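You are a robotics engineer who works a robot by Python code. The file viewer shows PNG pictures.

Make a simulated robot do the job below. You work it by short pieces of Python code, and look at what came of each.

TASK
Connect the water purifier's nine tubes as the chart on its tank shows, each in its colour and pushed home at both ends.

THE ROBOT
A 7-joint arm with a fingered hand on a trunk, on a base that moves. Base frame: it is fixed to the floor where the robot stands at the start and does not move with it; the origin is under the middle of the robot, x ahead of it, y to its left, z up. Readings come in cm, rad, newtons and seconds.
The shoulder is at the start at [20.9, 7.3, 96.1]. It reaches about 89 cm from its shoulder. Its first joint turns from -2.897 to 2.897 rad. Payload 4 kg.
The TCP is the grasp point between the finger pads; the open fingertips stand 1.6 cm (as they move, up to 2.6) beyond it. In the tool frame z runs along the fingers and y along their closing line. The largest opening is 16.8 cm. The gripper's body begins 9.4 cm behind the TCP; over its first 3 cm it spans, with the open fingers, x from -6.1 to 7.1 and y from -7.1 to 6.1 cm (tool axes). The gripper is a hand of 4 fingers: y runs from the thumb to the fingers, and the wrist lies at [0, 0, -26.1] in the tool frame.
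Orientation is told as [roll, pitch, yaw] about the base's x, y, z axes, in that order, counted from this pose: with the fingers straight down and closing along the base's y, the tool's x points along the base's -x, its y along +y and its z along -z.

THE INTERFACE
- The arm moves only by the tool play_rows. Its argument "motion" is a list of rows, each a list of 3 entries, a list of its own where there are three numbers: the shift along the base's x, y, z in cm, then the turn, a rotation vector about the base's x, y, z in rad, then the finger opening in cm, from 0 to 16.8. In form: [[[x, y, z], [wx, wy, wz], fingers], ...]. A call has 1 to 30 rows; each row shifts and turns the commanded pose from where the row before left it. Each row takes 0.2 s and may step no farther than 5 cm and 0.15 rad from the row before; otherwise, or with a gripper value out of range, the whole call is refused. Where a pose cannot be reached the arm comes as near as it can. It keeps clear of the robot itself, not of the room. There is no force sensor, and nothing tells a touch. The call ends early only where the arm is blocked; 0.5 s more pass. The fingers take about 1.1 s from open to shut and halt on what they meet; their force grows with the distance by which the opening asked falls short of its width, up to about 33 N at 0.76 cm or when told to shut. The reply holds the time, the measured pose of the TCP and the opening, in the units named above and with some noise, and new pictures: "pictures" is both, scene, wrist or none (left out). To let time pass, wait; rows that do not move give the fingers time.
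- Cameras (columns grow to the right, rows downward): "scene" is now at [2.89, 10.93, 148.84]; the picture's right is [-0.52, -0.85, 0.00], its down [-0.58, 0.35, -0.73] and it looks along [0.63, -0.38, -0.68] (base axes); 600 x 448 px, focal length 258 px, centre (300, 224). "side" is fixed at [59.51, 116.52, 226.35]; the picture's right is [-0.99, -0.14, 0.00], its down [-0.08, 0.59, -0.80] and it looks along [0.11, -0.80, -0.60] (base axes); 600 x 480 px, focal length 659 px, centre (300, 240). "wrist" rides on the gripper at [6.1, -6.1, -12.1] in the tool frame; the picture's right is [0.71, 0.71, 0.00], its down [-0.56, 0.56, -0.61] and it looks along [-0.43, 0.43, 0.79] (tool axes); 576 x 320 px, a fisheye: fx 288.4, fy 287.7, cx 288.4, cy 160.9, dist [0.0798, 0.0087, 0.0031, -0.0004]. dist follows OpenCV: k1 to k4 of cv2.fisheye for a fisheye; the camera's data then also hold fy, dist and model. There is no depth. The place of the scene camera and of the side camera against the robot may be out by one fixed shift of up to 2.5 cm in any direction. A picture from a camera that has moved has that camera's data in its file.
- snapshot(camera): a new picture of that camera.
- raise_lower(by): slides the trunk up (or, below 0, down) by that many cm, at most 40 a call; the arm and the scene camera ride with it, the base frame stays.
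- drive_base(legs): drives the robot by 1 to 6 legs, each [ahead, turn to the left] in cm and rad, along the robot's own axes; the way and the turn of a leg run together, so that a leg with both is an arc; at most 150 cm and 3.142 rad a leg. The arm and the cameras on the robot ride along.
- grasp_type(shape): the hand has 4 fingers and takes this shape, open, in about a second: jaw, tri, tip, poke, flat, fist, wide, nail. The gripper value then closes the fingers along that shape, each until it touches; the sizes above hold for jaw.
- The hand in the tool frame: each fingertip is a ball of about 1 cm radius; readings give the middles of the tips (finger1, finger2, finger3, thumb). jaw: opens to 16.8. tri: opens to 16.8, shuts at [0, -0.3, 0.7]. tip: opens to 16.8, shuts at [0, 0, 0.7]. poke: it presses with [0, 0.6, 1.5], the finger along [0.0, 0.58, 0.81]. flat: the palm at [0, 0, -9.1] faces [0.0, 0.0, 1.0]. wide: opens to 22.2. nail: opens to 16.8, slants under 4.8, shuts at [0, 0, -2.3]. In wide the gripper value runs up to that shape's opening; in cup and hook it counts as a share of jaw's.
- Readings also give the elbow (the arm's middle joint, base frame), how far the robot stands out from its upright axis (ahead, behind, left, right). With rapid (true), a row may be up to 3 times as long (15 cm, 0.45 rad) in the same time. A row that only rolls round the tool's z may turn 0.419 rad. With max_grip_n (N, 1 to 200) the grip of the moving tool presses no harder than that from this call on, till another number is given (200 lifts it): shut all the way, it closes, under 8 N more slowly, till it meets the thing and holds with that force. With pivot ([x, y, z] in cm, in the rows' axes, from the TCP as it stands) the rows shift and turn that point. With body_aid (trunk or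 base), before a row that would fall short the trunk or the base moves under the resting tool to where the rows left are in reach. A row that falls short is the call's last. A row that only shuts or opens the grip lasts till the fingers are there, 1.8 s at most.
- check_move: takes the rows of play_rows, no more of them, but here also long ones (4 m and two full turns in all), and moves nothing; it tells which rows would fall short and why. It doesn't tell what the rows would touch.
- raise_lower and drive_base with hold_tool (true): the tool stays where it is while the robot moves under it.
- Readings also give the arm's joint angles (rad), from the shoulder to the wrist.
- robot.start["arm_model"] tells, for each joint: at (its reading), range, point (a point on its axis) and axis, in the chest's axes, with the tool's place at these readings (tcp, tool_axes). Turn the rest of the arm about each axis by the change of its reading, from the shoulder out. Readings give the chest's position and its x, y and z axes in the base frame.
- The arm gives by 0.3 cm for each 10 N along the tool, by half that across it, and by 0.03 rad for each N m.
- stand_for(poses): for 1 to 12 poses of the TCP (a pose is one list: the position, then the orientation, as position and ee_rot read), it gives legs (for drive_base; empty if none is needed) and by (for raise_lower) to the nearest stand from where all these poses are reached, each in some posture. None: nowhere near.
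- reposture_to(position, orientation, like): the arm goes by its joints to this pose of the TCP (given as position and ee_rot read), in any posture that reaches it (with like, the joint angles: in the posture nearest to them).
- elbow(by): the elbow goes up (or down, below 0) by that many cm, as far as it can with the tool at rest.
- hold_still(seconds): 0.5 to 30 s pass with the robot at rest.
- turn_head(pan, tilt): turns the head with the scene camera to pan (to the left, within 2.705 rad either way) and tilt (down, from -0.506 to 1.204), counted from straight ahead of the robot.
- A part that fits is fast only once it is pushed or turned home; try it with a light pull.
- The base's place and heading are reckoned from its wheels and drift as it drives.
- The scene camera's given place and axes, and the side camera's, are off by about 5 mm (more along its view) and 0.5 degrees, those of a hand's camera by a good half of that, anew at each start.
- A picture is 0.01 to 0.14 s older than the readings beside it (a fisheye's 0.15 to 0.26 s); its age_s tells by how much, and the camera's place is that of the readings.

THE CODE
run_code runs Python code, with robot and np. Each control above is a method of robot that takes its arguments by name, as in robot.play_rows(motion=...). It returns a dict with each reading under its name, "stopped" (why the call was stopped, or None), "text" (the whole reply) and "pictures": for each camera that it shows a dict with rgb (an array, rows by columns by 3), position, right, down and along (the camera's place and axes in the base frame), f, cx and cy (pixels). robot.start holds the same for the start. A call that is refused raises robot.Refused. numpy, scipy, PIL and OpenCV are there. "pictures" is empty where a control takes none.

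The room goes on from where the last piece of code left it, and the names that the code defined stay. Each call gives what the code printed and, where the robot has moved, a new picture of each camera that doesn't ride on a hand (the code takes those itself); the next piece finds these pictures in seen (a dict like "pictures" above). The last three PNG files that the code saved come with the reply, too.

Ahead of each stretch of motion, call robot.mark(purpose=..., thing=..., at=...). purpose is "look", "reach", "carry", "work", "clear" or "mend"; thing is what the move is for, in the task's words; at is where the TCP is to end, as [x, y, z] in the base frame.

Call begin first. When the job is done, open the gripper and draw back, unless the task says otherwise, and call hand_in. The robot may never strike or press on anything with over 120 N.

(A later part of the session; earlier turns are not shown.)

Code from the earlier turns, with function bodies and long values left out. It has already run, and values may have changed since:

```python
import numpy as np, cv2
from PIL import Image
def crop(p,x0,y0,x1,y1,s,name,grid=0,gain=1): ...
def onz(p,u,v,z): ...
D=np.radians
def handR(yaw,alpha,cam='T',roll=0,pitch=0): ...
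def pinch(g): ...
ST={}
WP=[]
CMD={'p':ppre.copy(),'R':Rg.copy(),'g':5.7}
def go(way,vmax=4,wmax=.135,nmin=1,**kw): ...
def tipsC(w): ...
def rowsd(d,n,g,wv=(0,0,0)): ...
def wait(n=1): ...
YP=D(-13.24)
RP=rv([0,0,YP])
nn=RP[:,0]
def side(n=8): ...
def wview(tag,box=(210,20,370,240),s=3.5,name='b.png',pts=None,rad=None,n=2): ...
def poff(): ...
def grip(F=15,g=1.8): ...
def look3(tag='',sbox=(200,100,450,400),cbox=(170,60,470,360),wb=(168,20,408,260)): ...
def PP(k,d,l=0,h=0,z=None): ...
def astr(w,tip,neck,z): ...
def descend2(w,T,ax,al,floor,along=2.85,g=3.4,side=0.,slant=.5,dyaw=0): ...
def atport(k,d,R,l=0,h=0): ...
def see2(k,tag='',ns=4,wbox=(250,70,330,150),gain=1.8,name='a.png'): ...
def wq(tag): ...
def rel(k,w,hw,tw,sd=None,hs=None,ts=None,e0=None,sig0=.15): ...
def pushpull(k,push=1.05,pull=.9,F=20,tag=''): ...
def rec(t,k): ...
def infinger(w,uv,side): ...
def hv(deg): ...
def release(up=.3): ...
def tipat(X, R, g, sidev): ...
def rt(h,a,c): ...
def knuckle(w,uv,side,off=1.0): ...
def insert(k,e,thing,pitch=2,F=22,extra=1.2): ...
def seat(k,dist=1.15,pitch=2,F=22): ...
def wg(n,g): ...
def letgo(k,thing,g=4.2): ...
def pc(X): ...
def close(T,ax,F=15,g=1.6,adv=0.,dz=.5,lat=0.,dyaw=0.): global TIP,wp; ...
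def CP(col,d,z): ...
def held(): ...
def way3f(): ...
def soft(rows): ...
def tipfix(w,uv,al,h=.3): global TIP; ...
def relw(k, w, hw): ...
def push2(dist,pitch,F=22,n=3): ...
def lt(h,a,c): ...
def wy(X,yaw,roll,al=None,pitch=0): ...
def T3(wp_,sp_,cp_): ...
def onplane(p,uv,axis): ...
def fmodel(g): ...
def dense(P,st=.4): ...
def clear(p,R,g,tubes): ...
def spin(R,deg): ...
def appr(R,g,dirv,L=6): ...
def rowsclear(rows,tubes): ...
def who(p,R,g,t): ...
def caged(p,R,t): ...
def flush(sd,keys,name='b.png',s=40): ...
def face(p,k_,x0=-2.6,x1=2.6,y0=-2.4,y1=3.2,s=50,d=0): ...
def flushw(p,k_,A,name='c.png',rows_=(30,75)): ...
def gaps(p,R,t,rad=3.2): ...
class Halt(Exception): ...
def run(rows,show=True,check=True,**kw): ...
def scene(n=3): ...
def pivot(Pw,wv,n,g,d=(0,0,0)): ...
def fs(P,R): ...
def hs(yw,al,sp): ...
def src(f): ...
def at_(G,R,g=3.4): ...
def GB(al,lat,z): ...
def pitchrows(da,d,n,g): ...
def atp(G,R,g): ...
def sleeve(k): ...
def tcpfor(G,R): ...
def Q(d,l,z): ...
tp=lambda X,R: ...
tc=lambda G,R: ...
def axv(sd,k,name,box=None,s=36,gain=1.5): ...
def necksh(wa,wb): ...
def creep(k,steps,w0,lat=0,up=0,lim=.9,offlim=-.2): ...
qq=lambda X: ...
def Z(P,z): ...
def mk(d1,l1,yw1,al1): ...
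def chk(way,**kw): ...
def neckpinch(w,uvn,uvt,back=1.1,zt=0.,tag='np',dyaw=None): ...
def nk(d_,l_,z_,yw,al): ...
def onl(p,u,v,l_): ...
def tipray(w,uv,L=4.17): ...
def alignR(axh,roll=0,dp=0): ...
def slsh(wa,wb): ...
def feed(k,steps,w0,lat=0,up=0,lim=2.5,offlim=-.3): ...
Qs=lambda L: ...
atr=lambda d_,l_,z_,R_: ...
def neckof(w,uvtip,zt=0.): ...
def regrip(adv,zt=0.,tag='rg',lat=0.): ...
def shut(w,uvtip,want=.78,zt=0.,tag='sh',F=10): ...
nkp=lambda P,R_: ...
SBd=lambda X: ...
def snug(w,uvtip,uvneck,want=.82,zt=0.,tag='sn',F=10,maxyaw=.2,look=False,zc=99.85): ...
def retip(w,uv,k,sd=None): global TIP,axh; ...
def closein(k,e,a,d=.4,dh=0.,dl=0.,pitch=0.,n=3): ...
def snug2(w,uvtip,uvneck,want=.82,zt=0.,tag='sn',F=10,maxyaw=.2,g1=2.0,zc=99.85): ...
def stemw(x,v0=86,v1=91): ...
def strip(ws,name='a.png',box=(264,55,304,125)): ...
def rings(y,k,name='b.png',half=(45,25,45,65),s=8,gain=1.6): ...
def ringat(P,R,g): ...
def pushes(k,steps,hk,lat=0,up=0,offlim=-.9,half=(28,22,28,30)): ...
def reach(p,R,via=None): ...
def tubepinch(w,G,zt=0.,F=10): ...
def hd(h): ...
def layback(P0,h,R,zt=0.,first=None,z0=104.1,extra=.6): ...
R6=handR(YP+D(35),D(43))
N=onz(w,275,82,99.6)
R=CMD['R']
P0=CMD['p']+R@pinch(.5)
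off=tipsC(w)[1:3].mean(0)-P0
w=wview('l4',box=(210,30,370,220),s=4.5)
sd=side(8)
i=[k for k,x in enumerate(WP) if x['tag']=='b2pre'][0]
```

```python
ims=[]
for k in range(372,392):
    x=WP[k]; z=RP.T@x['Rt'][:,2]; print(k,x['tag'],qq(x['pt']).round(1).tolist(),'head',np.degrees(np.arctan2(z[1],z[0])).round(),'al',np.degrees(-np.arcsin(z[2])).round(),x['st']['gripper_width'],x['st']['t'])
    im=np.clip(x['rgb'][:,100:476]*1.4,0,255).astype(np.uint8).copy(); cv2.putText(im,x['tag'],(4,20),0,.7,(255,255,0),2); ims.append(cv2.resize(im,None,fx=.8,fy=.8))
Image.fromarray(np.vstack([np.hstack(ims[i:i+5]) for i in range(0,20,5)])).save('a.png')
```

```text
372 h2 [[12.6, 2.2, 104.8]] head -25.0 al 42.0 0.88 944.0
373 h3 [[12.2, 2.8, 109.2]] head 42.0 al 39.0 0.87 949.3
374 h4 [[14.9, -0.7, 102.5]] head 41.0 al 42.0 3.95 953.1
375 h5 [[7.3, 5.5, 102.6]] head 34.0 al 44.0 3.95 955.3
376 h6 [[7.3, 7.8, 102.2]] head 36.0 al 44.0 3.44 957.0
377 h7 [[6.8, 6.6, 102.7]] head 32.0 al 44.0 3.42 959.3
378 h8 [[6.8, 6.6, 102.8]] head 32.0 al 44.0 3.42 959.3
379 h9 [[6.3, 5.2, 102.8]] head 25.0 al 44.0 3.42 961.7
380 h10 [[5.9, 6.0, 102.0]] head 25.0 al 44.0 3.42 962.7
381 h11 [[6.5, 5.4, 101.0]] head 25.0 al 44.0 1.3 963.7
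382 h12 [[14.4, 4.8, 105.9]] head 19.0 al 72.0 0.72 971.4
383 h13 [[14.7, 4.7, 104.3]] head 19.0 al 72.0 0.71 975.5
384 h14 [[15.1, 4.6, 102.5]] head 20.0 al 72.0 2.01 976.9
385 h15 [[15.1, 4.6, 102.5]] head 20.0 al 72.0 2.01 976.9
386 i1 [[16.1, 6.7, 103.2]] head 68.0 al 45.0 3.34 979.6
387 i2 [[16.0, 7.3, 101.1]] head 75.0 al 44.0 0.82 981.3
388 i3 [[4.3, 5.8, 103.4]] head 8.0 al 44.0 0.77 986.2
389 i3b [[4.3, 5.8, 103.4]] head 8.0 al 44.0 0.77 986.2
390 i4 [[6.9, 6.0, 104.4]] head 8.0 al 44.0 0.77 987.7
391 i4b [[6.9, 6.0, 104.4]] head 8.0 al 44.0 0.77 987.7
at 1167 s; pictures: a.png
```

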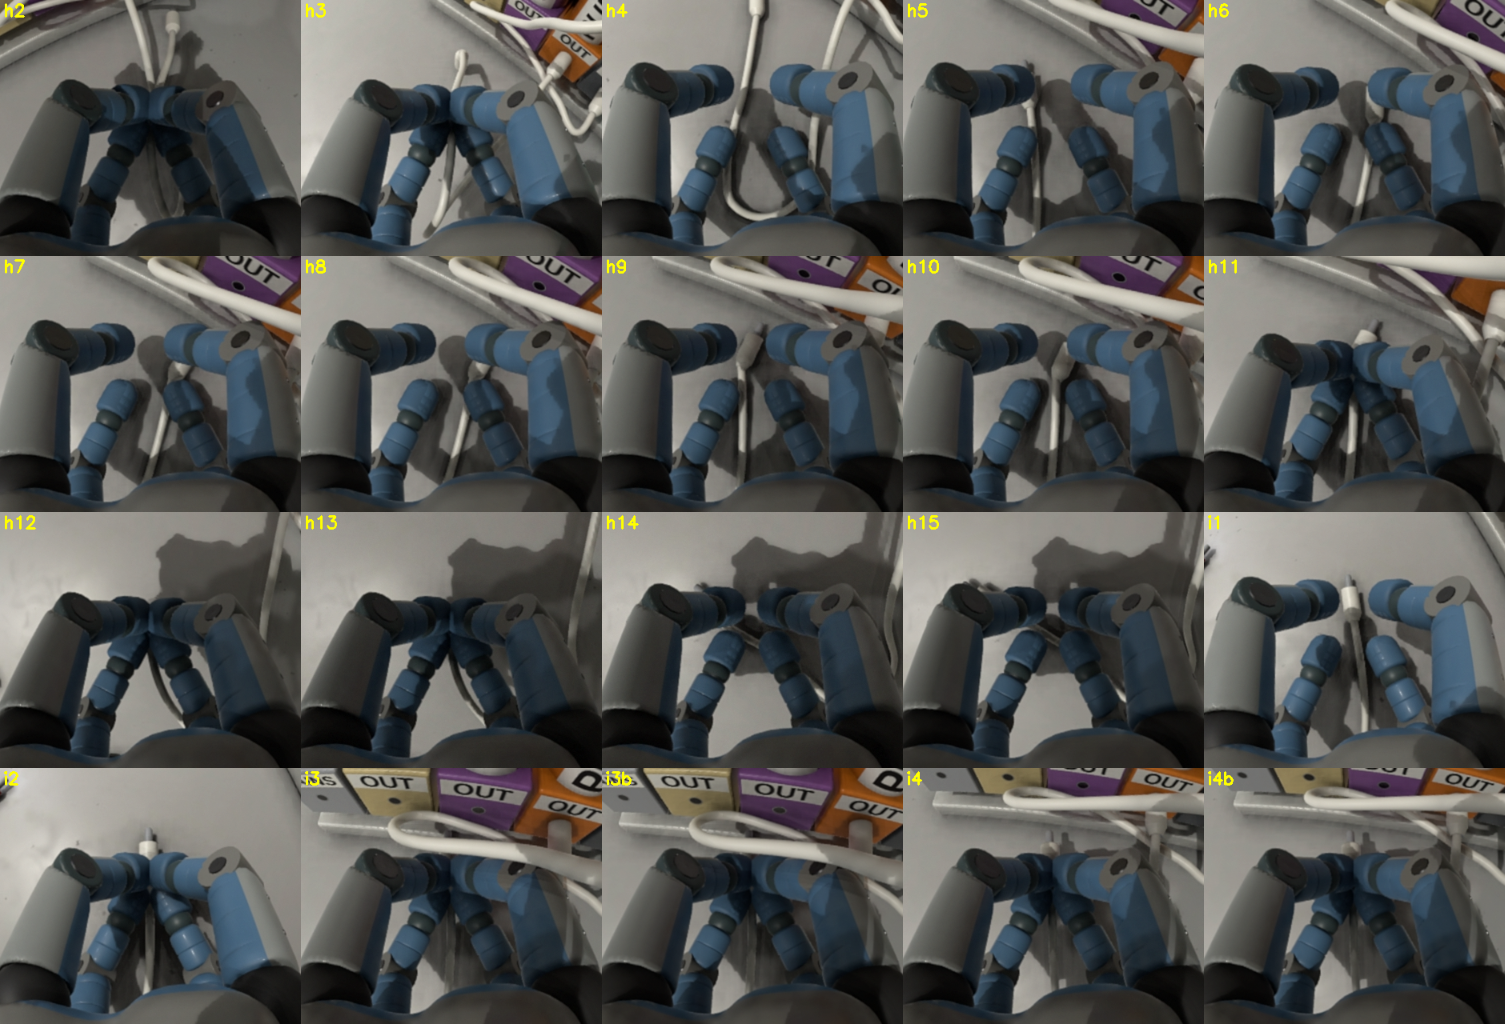

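```python
robot.mark(purpose='mend',thing='white tube, loose end that sprang back',at=[float(x) for x in Q(7.5,11.2,101.6)])
R2=handR(YP+D(22),D(43)); R3=handR(YP+D(10),D(43))
go([(at_(Q(9.6,15.5,103.0),R2),R2,3.4),(at_(Q(8.0,11.4,101.7),R3),R3,3.4)],vmax=2.2,wmax=.11)
w=wview('l5',box=(200,0,380,220),s=4); print(qq(tipsC(w)))
```

```text
t 1168.5 p [109.38, -7.7, 103.68] e [-0.641, 0.541, 2.108] g 3.39 q [-0.929, -0.047, 0.801, 1.04, 0.328, 0.504, 2.473] chest [22.03, -21.45, 109.94]  
[[  5.16   9.68 104.68]
 [  7.44   9.23 102.03]
 [  8.14  12.8  101.99]
 [  5.68  13.32 104.66]]
at 1169 s; pictures: scene, side, b.png
```

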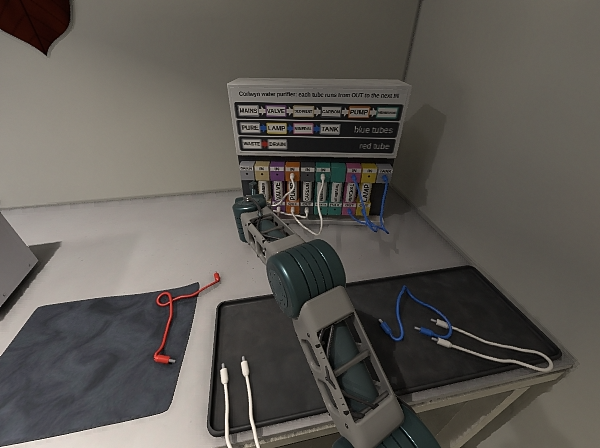

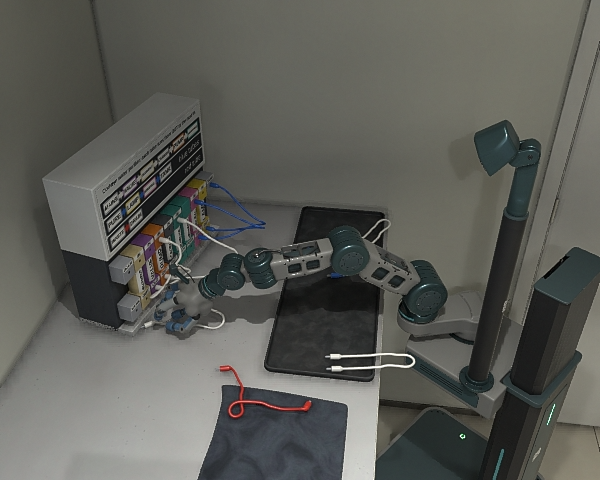

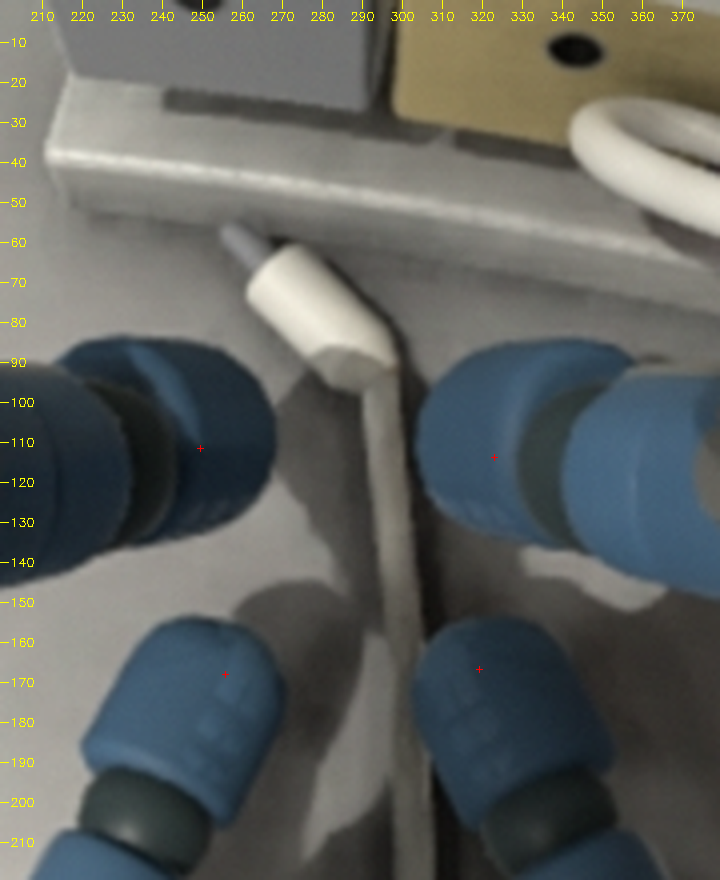

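```python
N=onz(w,294,93,99.6); G=onz(w,298.3,148,99.45); print(qq(N),qq(G),np.linalg.norm(N-G))
G0=tubepinch(w,G); print(qq(G0))
robot.mark(purpose='carry',thing='white tube: lay the loose plug out straight',at=[float(x) for x in Q(9,10.5,100)])
R=CMD['R']
go([(at_(Q(6.0,11.1,102.3),R,.5),R,.5),(at_(Q(5.3,11.6,104.7),R,.5),R,.5)],vmax=1.5,wmax=.07,show=False); run(wait(1),show=False); held()
w=wview('l6',box=(200,0,380,220),s=4)
sd=side(8); crop(sd,125,280,200,345,12,'a.png',grid=5,gain=1.2)
```

```text
[[ 2.26 11.54 99.6 ]] [[ 6.04 10.61 99.45]] 3.892104756062915
t 1170.0 d 1.79 g 1.54
[[ 6.22 10.97 99.45]]
t 1172.3 d 1.7 g 0.92
at 1174 s; pictures: scene, side, b.png, a.png
```

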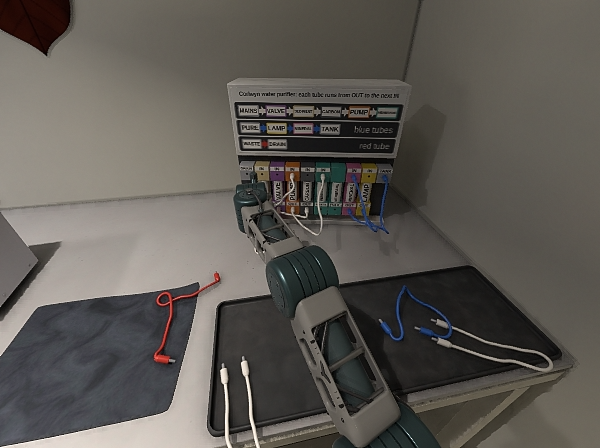

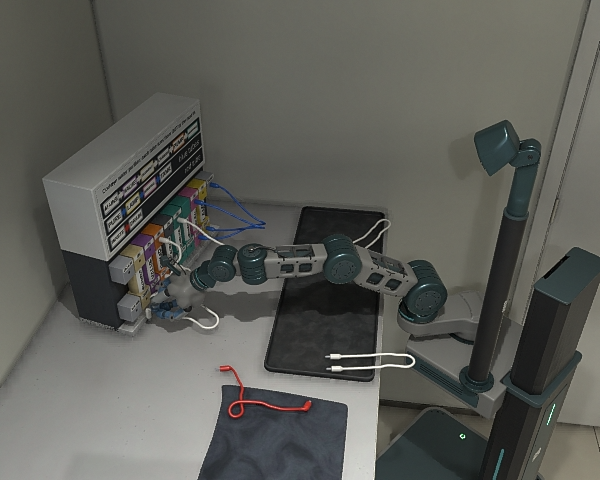

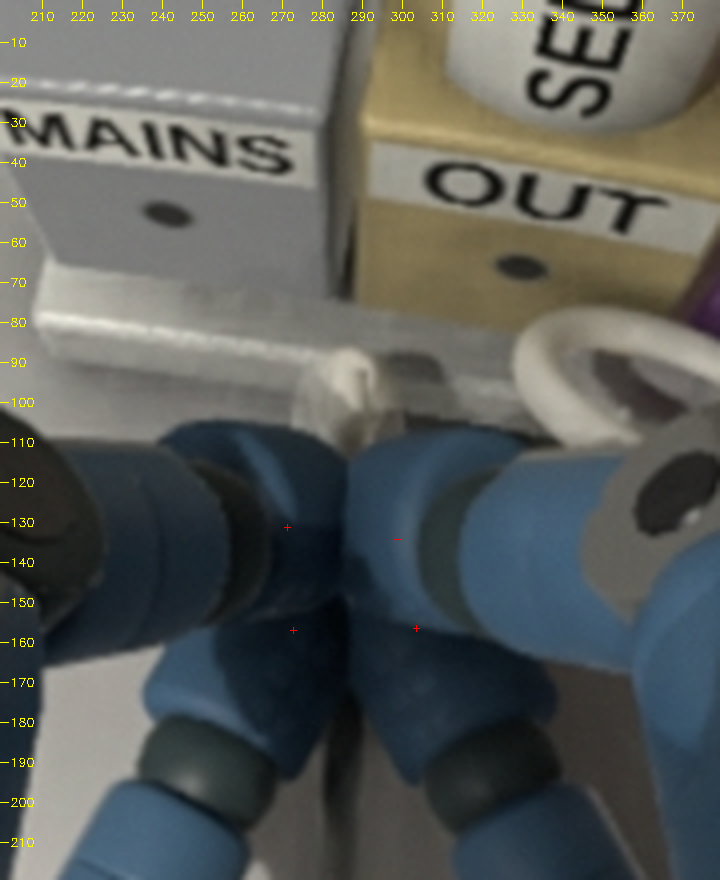

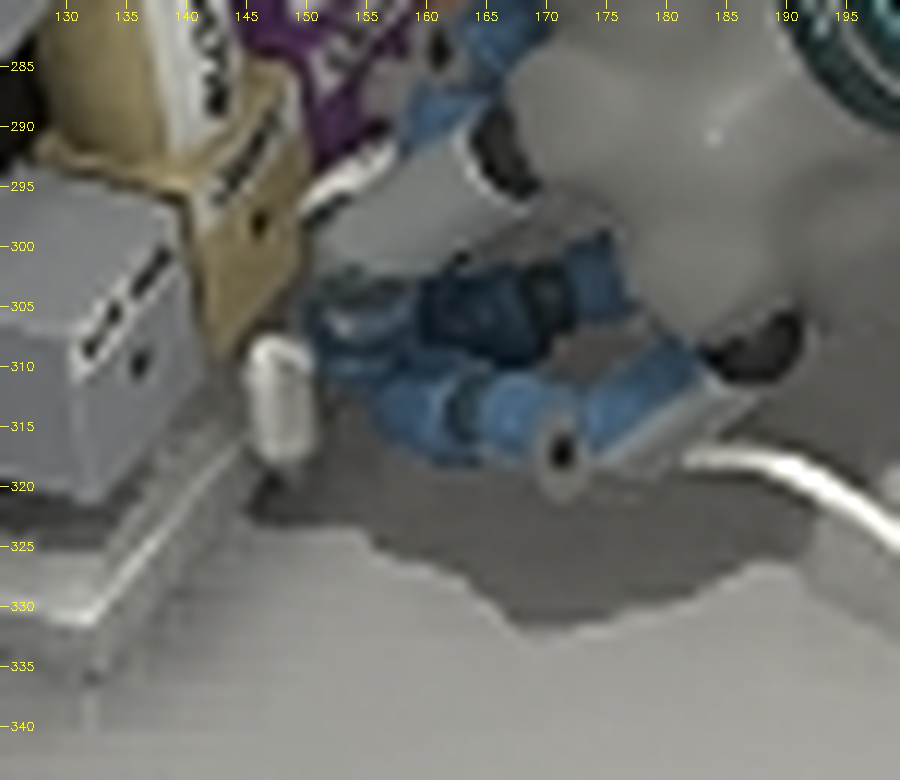

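```python
R=CMD['R']; a=hd(10); P0=Q(4.8,11.6,0); way=[]
for b,z in ((.1,104.1),(.7,103.75),(2.0,103.1),(3.4,101.7),(4.1,99.95)): way.append((at_(Z(P0-b*a,z),R,.5),R,.5))
go(way,vmax=1.3,wmax=.07,show=False); run(wait(1),show=False); held()
w=wview('l7',box=(200,0,380,220),s=4)
sd=side(8); crop(sd,125,280,240,360,9,'a.png',grid=10,gain=1.2)
```

```text
t 1180.0 d 1.7 g 0.92
at 1180 s; pictures: scene, side, b.png, a.png
```

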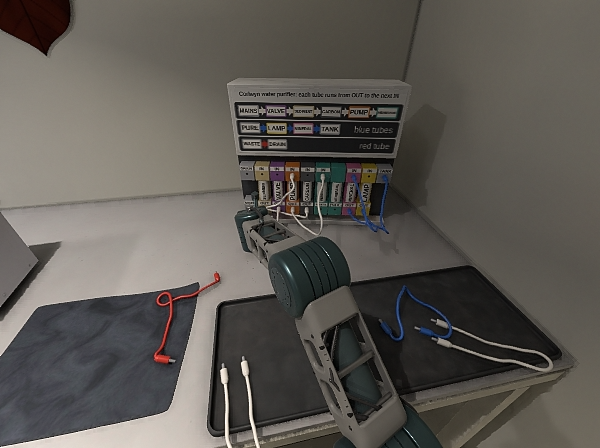

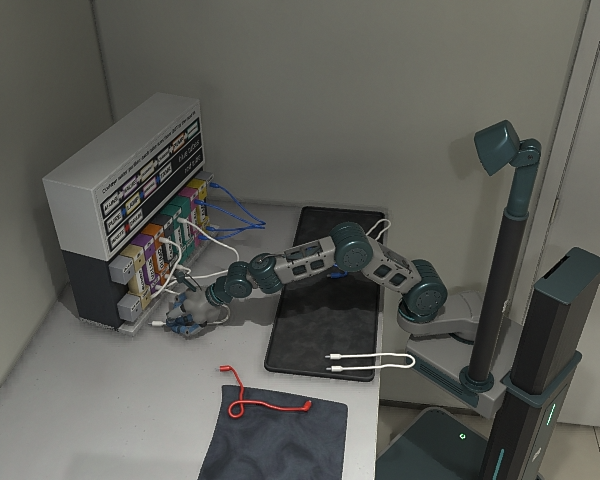

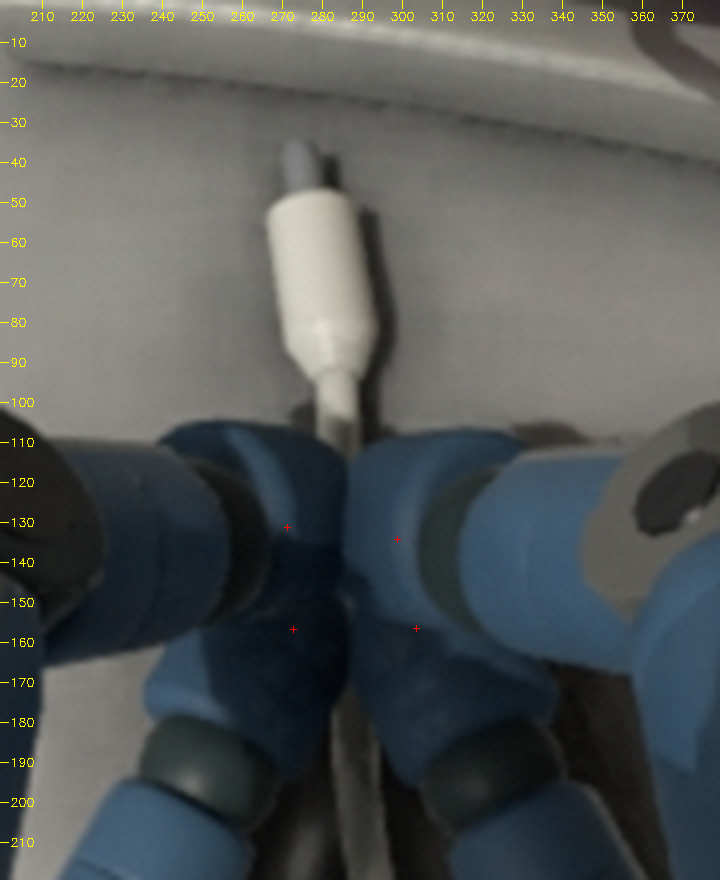

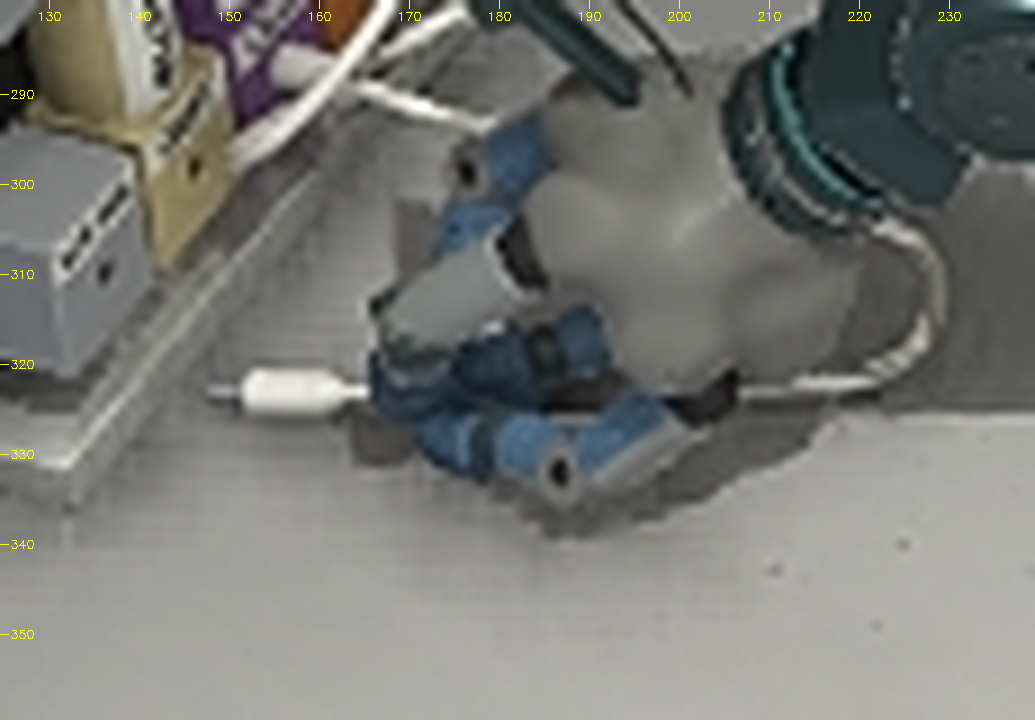

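```python
N=onz(w,283.5,92,99.6); T=onz(w,274.5,34,99.75); print(qq(N),qq(T))
robot.mark(purpose='reach',thing='white tube plug (neck)',at=[float(x) for x in Z(N,101)])
R=CMD['R']; P0=CMD['p']+R@pinch(.5); off=tipsC(w)[1:3].mean(0)-P0; off[2]=0
run(rowsd(at_(Z(P0,100.15),R,2.8)-CMD['p'],2,2.8)+rowsd([0,0,.7],1,2.8),show=False,check=False)
w=wview('l8',box=(200,0,380,220),s=4)
```

```text
[[ 4.86 11.48 99.6 ]] [[ 1.05 12.75 99.75]]
at 1181 s; pictures: scene, side, b.png
```

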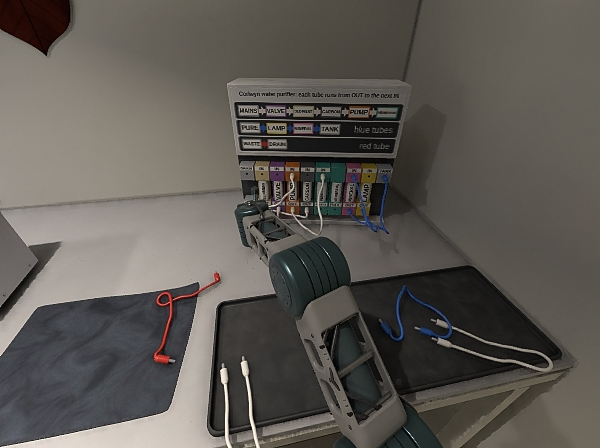

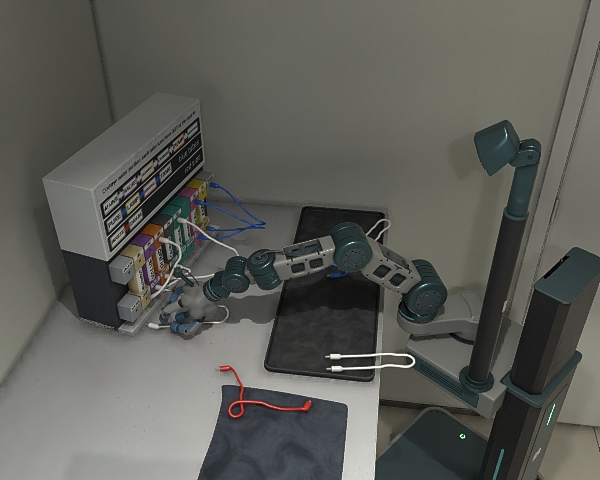

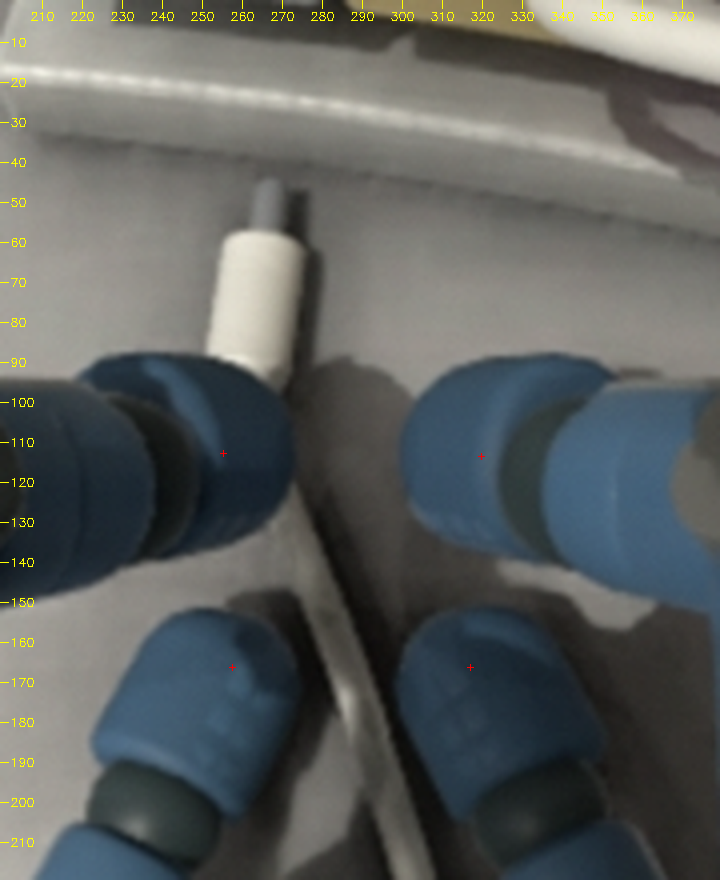

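```python
T=onz(w,267,43.5,99.75); B=onz(w,262,90,99.75); a=(T-B)/np.linalg.norm(T-B); N=T-4.17*a; print(qq(T),qq(N),RP.T@a)
R=handR(YP+D(7),D(43)); g=2.8
go([(at_(Z(CMD['p']+CMD['R']@pinch(g)+(N-CMD['p'])*.2,101.35),R,g),R,g),(at_(Z(N-a*1.2-off,101.2),R,g),R,g)],vmax=1.6,show=False)
w=wview('l9',box=(220,40,360,220),s=5); print(qq(tipsC(w)))
```

```text
[[ 0.44 13.32 99.75]] [[ 4.59 12.9  99.75]] [0.99 0.1  0.  ]
[[  3.13  11.44 103.91]
 [  5.42  11.11 101.37]
 [  5.82  14.48 101.33]
 [  3.43  14.66 103.78]]
at 1182 s; pictures: scene, side, b.png
```

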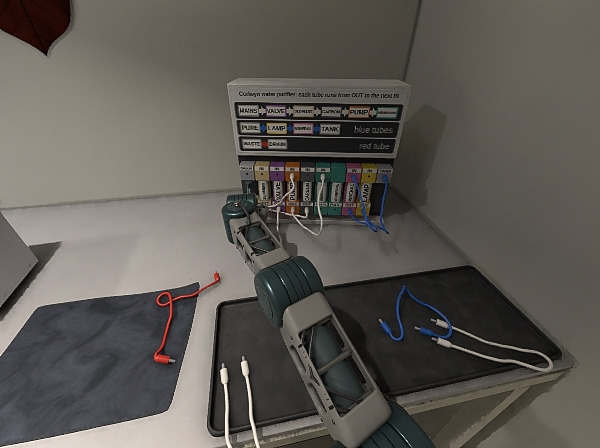

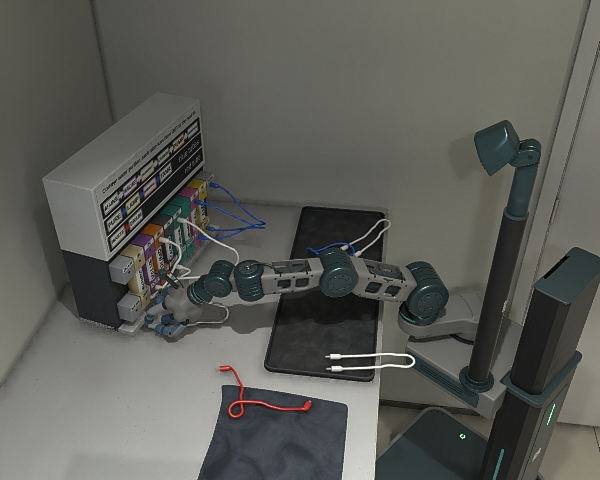

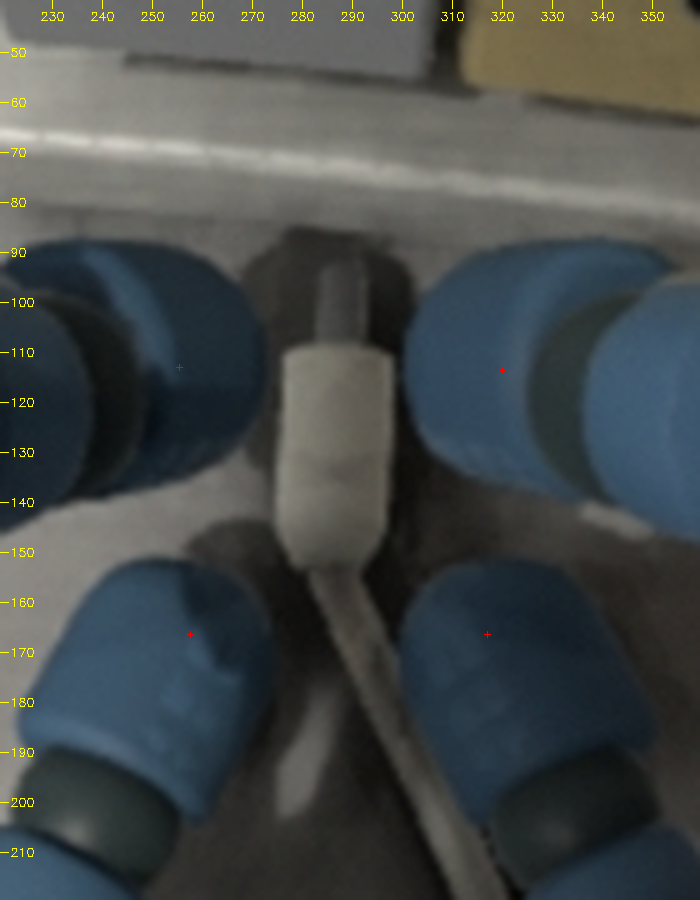

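```python
w=snug(w,(289.5,91),(286.8,152.5),want=.82,tag='l10',maxyaw=.0)
```

```text
len 4.16 neck [[ 4.54 12.95 99.75]] dyaw -0.0 off [ 0.22 -0.42  0.  ] 0.21 move [ 0.21  0.04 -1.12]
t 1184.7 d 1.82 g 0.88
[101.21 100.06 100.04 101.28] [[0.6, -0.67, 0.51], [-0.91, -0.94, 0.58], [-0.93, 0.88, 0.57], [0.69, 0.71, 0.5]]
at 1185 s; pictures: scene, side, b.png
```

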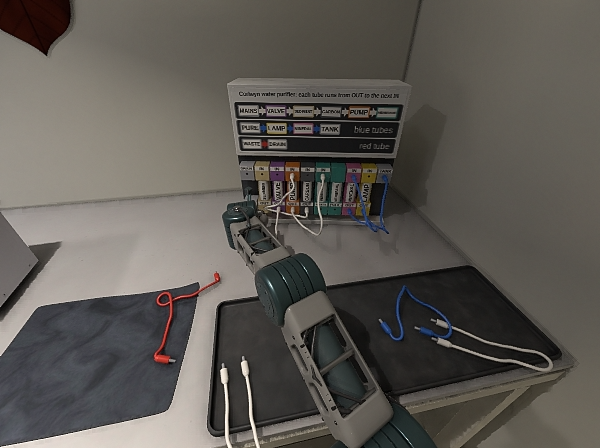

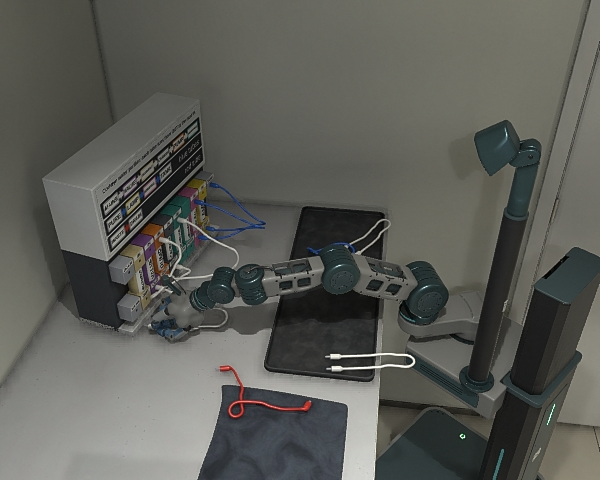

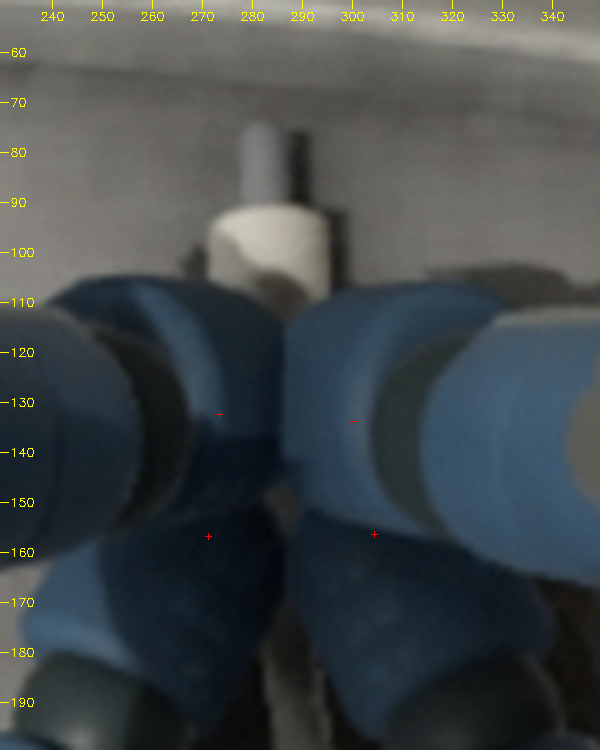

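```python
N,a,al=neckof(w,(282.3,73.5)); NK=w['Rt'].T@(N-w['pt'])
robot.mark(purpose='carry',thing='white tube plug to SEDIMENT IN (t1)',at=[float(x) for x in Q(6,10,120)])
run(rowsd(np.array([0,0,2.2])-nn*1.2,3,.5)+wait(1),show=False); held()
w=wview('l11',box=(230,50,350,200),s=5); sd=side(6); crop(sd,135,300,185,340,18,'a.png',grid=5,gain=1.3); e,a=retip(w,(282.3,74),'t1',sd)
```

```text
neck ahead of tips 0.96 h 0.3 hand [-0.48  0.3   1.48]
t 1186.0 d 1.82 g 0.88
tip [ -2.04   3.76 -17.25] axis [ 0.99  0.12 -0.02] side [147.64 320.29]
at 1186 s; pictures: scene, side, b.png, a.png
```

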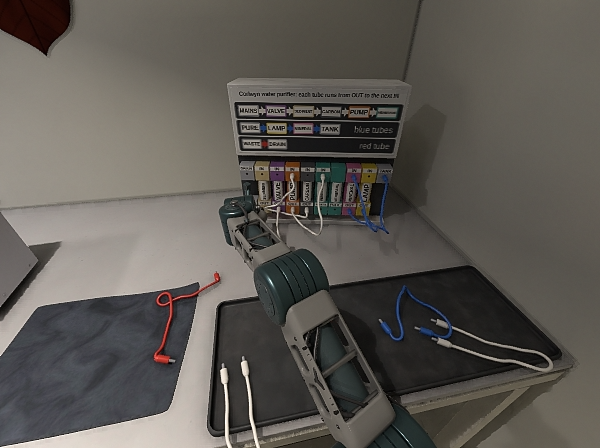

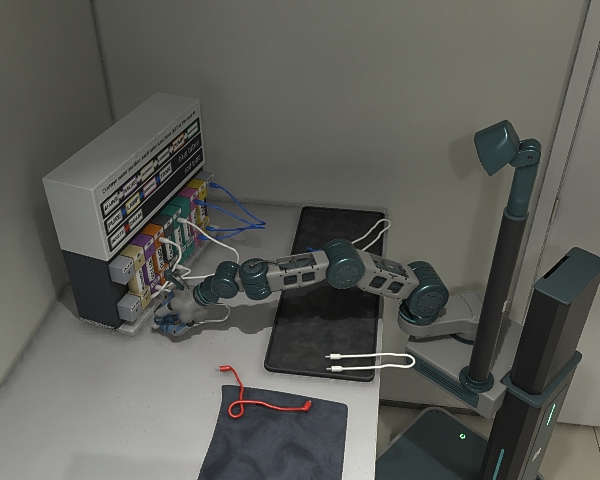

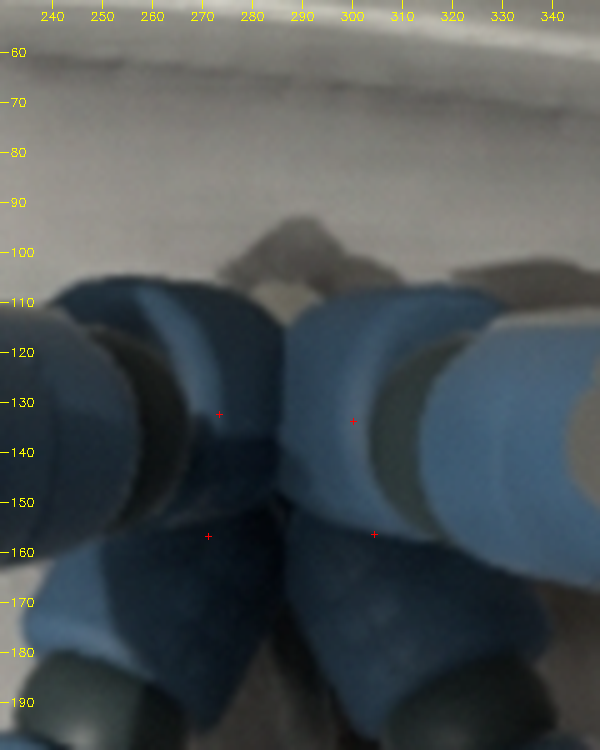

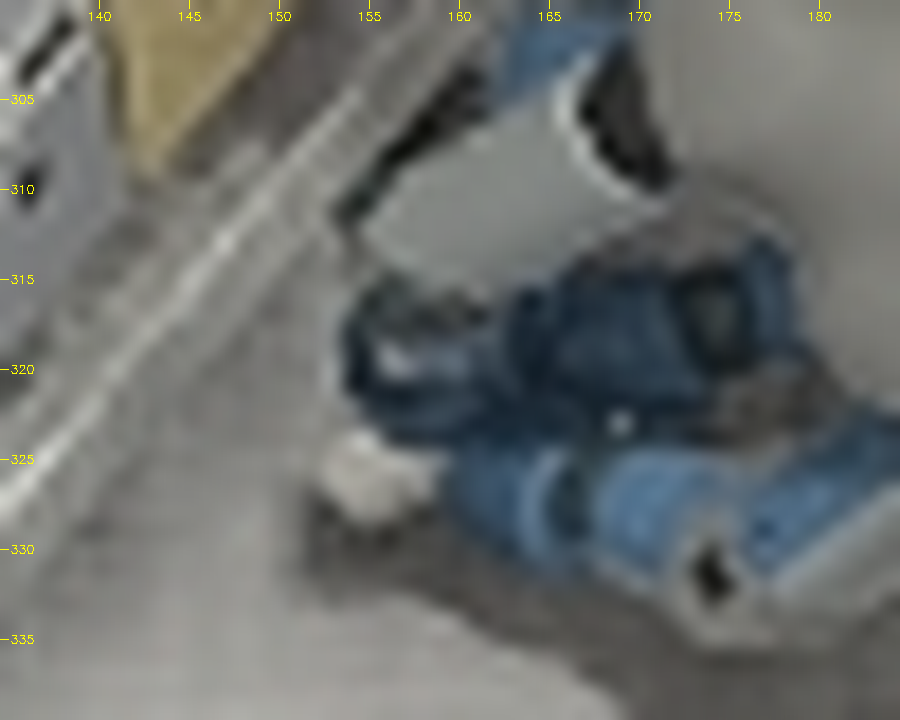

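```python
robot.mark(purpose='mend',thing='white tube plug: pinch closer to the neck',at=[float(x) for x in CMD['p']-[0,0,2.1]])
R=CMD['R']; P0=CMD['p']+R@pinch(.5)+nn*.3
go([(at_(Z(P0-nn*.3,100.9),R,.5),R,.5),(at_(Z(P0,99.95),R,.5),R,.5)],vmax=1.0,show=False)
run(rowsd(at_(Z(P0,100.05),R,1.7)-CMD['p'],1,1.7)+wg(1,1.7),show=False,check=False)
w=wview('l12',box=(230,50,350,200),s=5)
```

```text
at 1188 s; pictures: scene, side, b.png
```

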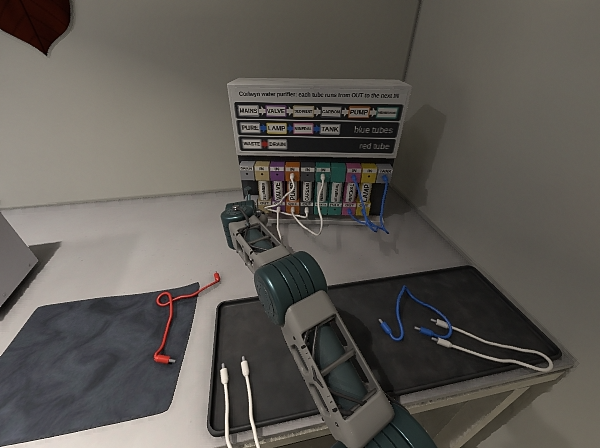

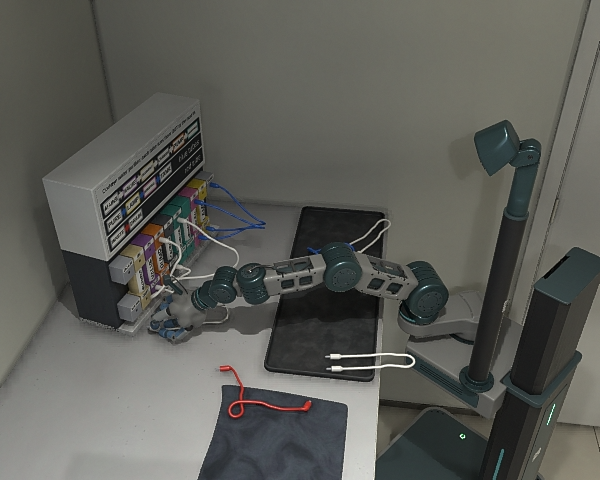

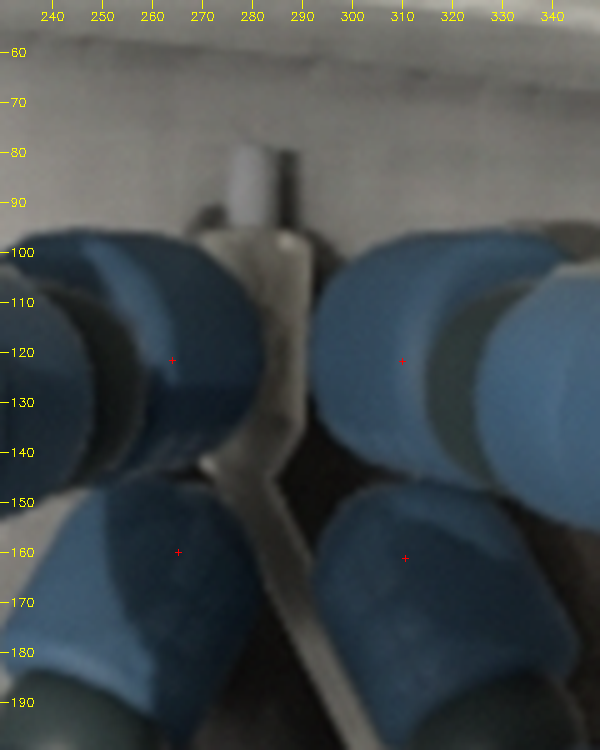

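```python
w=shut(w,(280,78.5),want=.6,tag='l13')
```

```text
neck ahead of tips 0.95 h 0.29 hand [-0.84  0.43  1.57]
t 1194.5 d 1.75 g 1.02
[[0.78, -0.76, 0.42], [-0.88, -0.87, 0.43], [-0.98, 0.88, 0.51], [0.72, 0.65, 0.49]]
at 1195 s; pictures: scene, side, b.png
```

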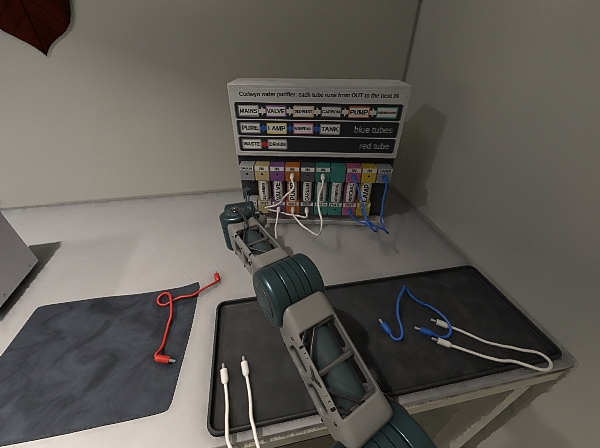

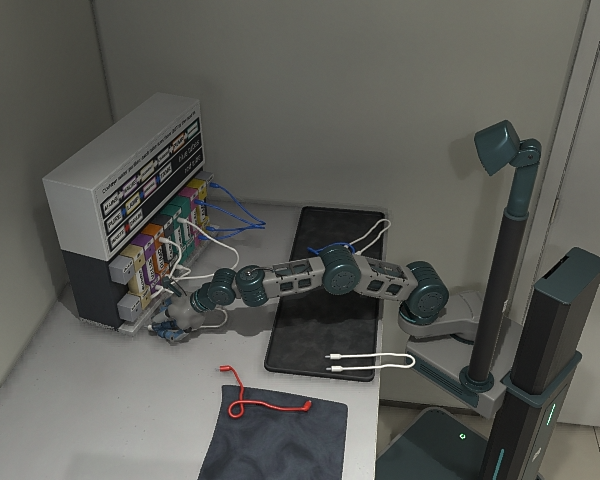

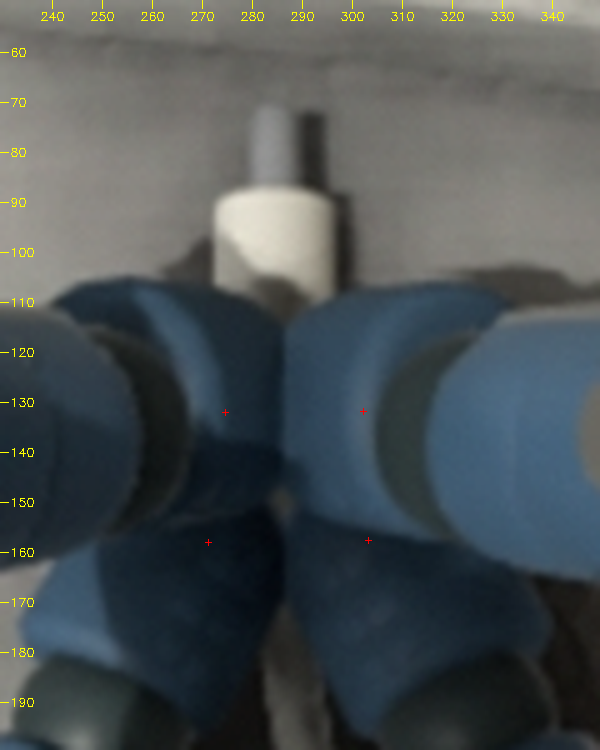

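```python
N,a,al=neckof(w,(284.3,70)); T=N+4.17*a; print(qq(T),qq(N),ST['joint angles'])
gap=qq(T)[0,0]
rows=rowsd(a*(gap+al-.62+.05),4,.5)+wait(1)
run(rows,max_grip_n=2,show=False); held()
w=wview('l14',box=(230,50,350,200),s=5); print(qq(tipsC(w)))
```

```text
neck ahead of tips 1.27 h 0.34 hand [-0.31  0.17  1.63]
[[ 0.88 14.01 99.75]] [[ 5.02 13.5  99.75]] [-0.96, -0.058, 0.991, 0.791, 0.422, 0.564, 2.473]
t 1195.8 d 2.01 g 0.81
[[  3.7   12.86 101.42]
 [  4.86  12.36 100.01]
 [  5.07  14.36 100.11]
 [  3.8   14.31 101.39]]
at 1196 s; pictures: scene, side, b.png
```

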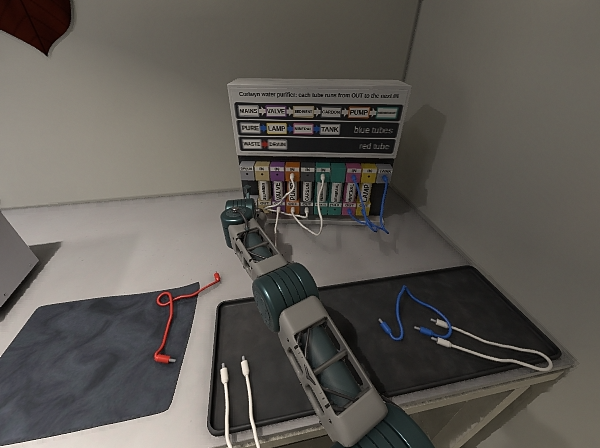

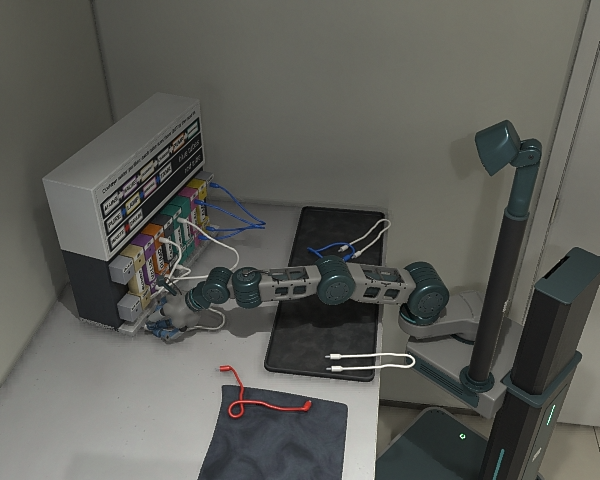

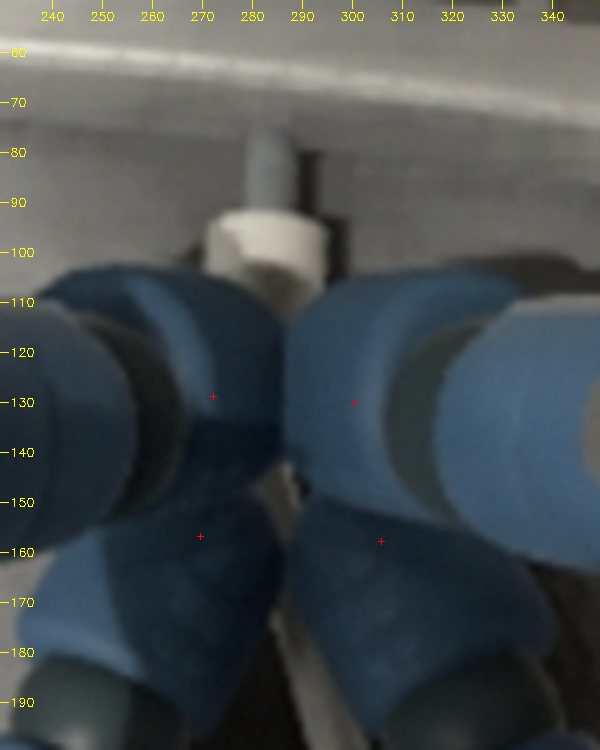

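```python
run(rowsd(a*.38,2,.5)+wait(1),show=False); held()
w=wview('l15',box=(230,50,350,200),s=5,name='a.png'); print(qq(tipsC(w)))
run(rowsd(a*.03,1,.5)+wg(2,.5),max_grip_n=10,show=False,check=False); held()
w=wview('l16',box=(230,50,350,200),s=5); print(qq(tipsC(w)))
```

```text
t 1196.7 d 2.01 g 0.81
[[  3.09  13.03 101.28]
 [  4.26  12.54  99.87]
 [  4.46  14.54  99.97]
 [  3.2   14.48 101.26]]
t 1197.8 d 1.8 g 0.97
[[  3.17  12.92 101.37]
 [  4.21  12.66 100.08]
 [  4.39  14.46 100.09]
 [  3.31  14.41 101.39]]
at 1198 s; pictures: scene, side, a.png, b.png
```

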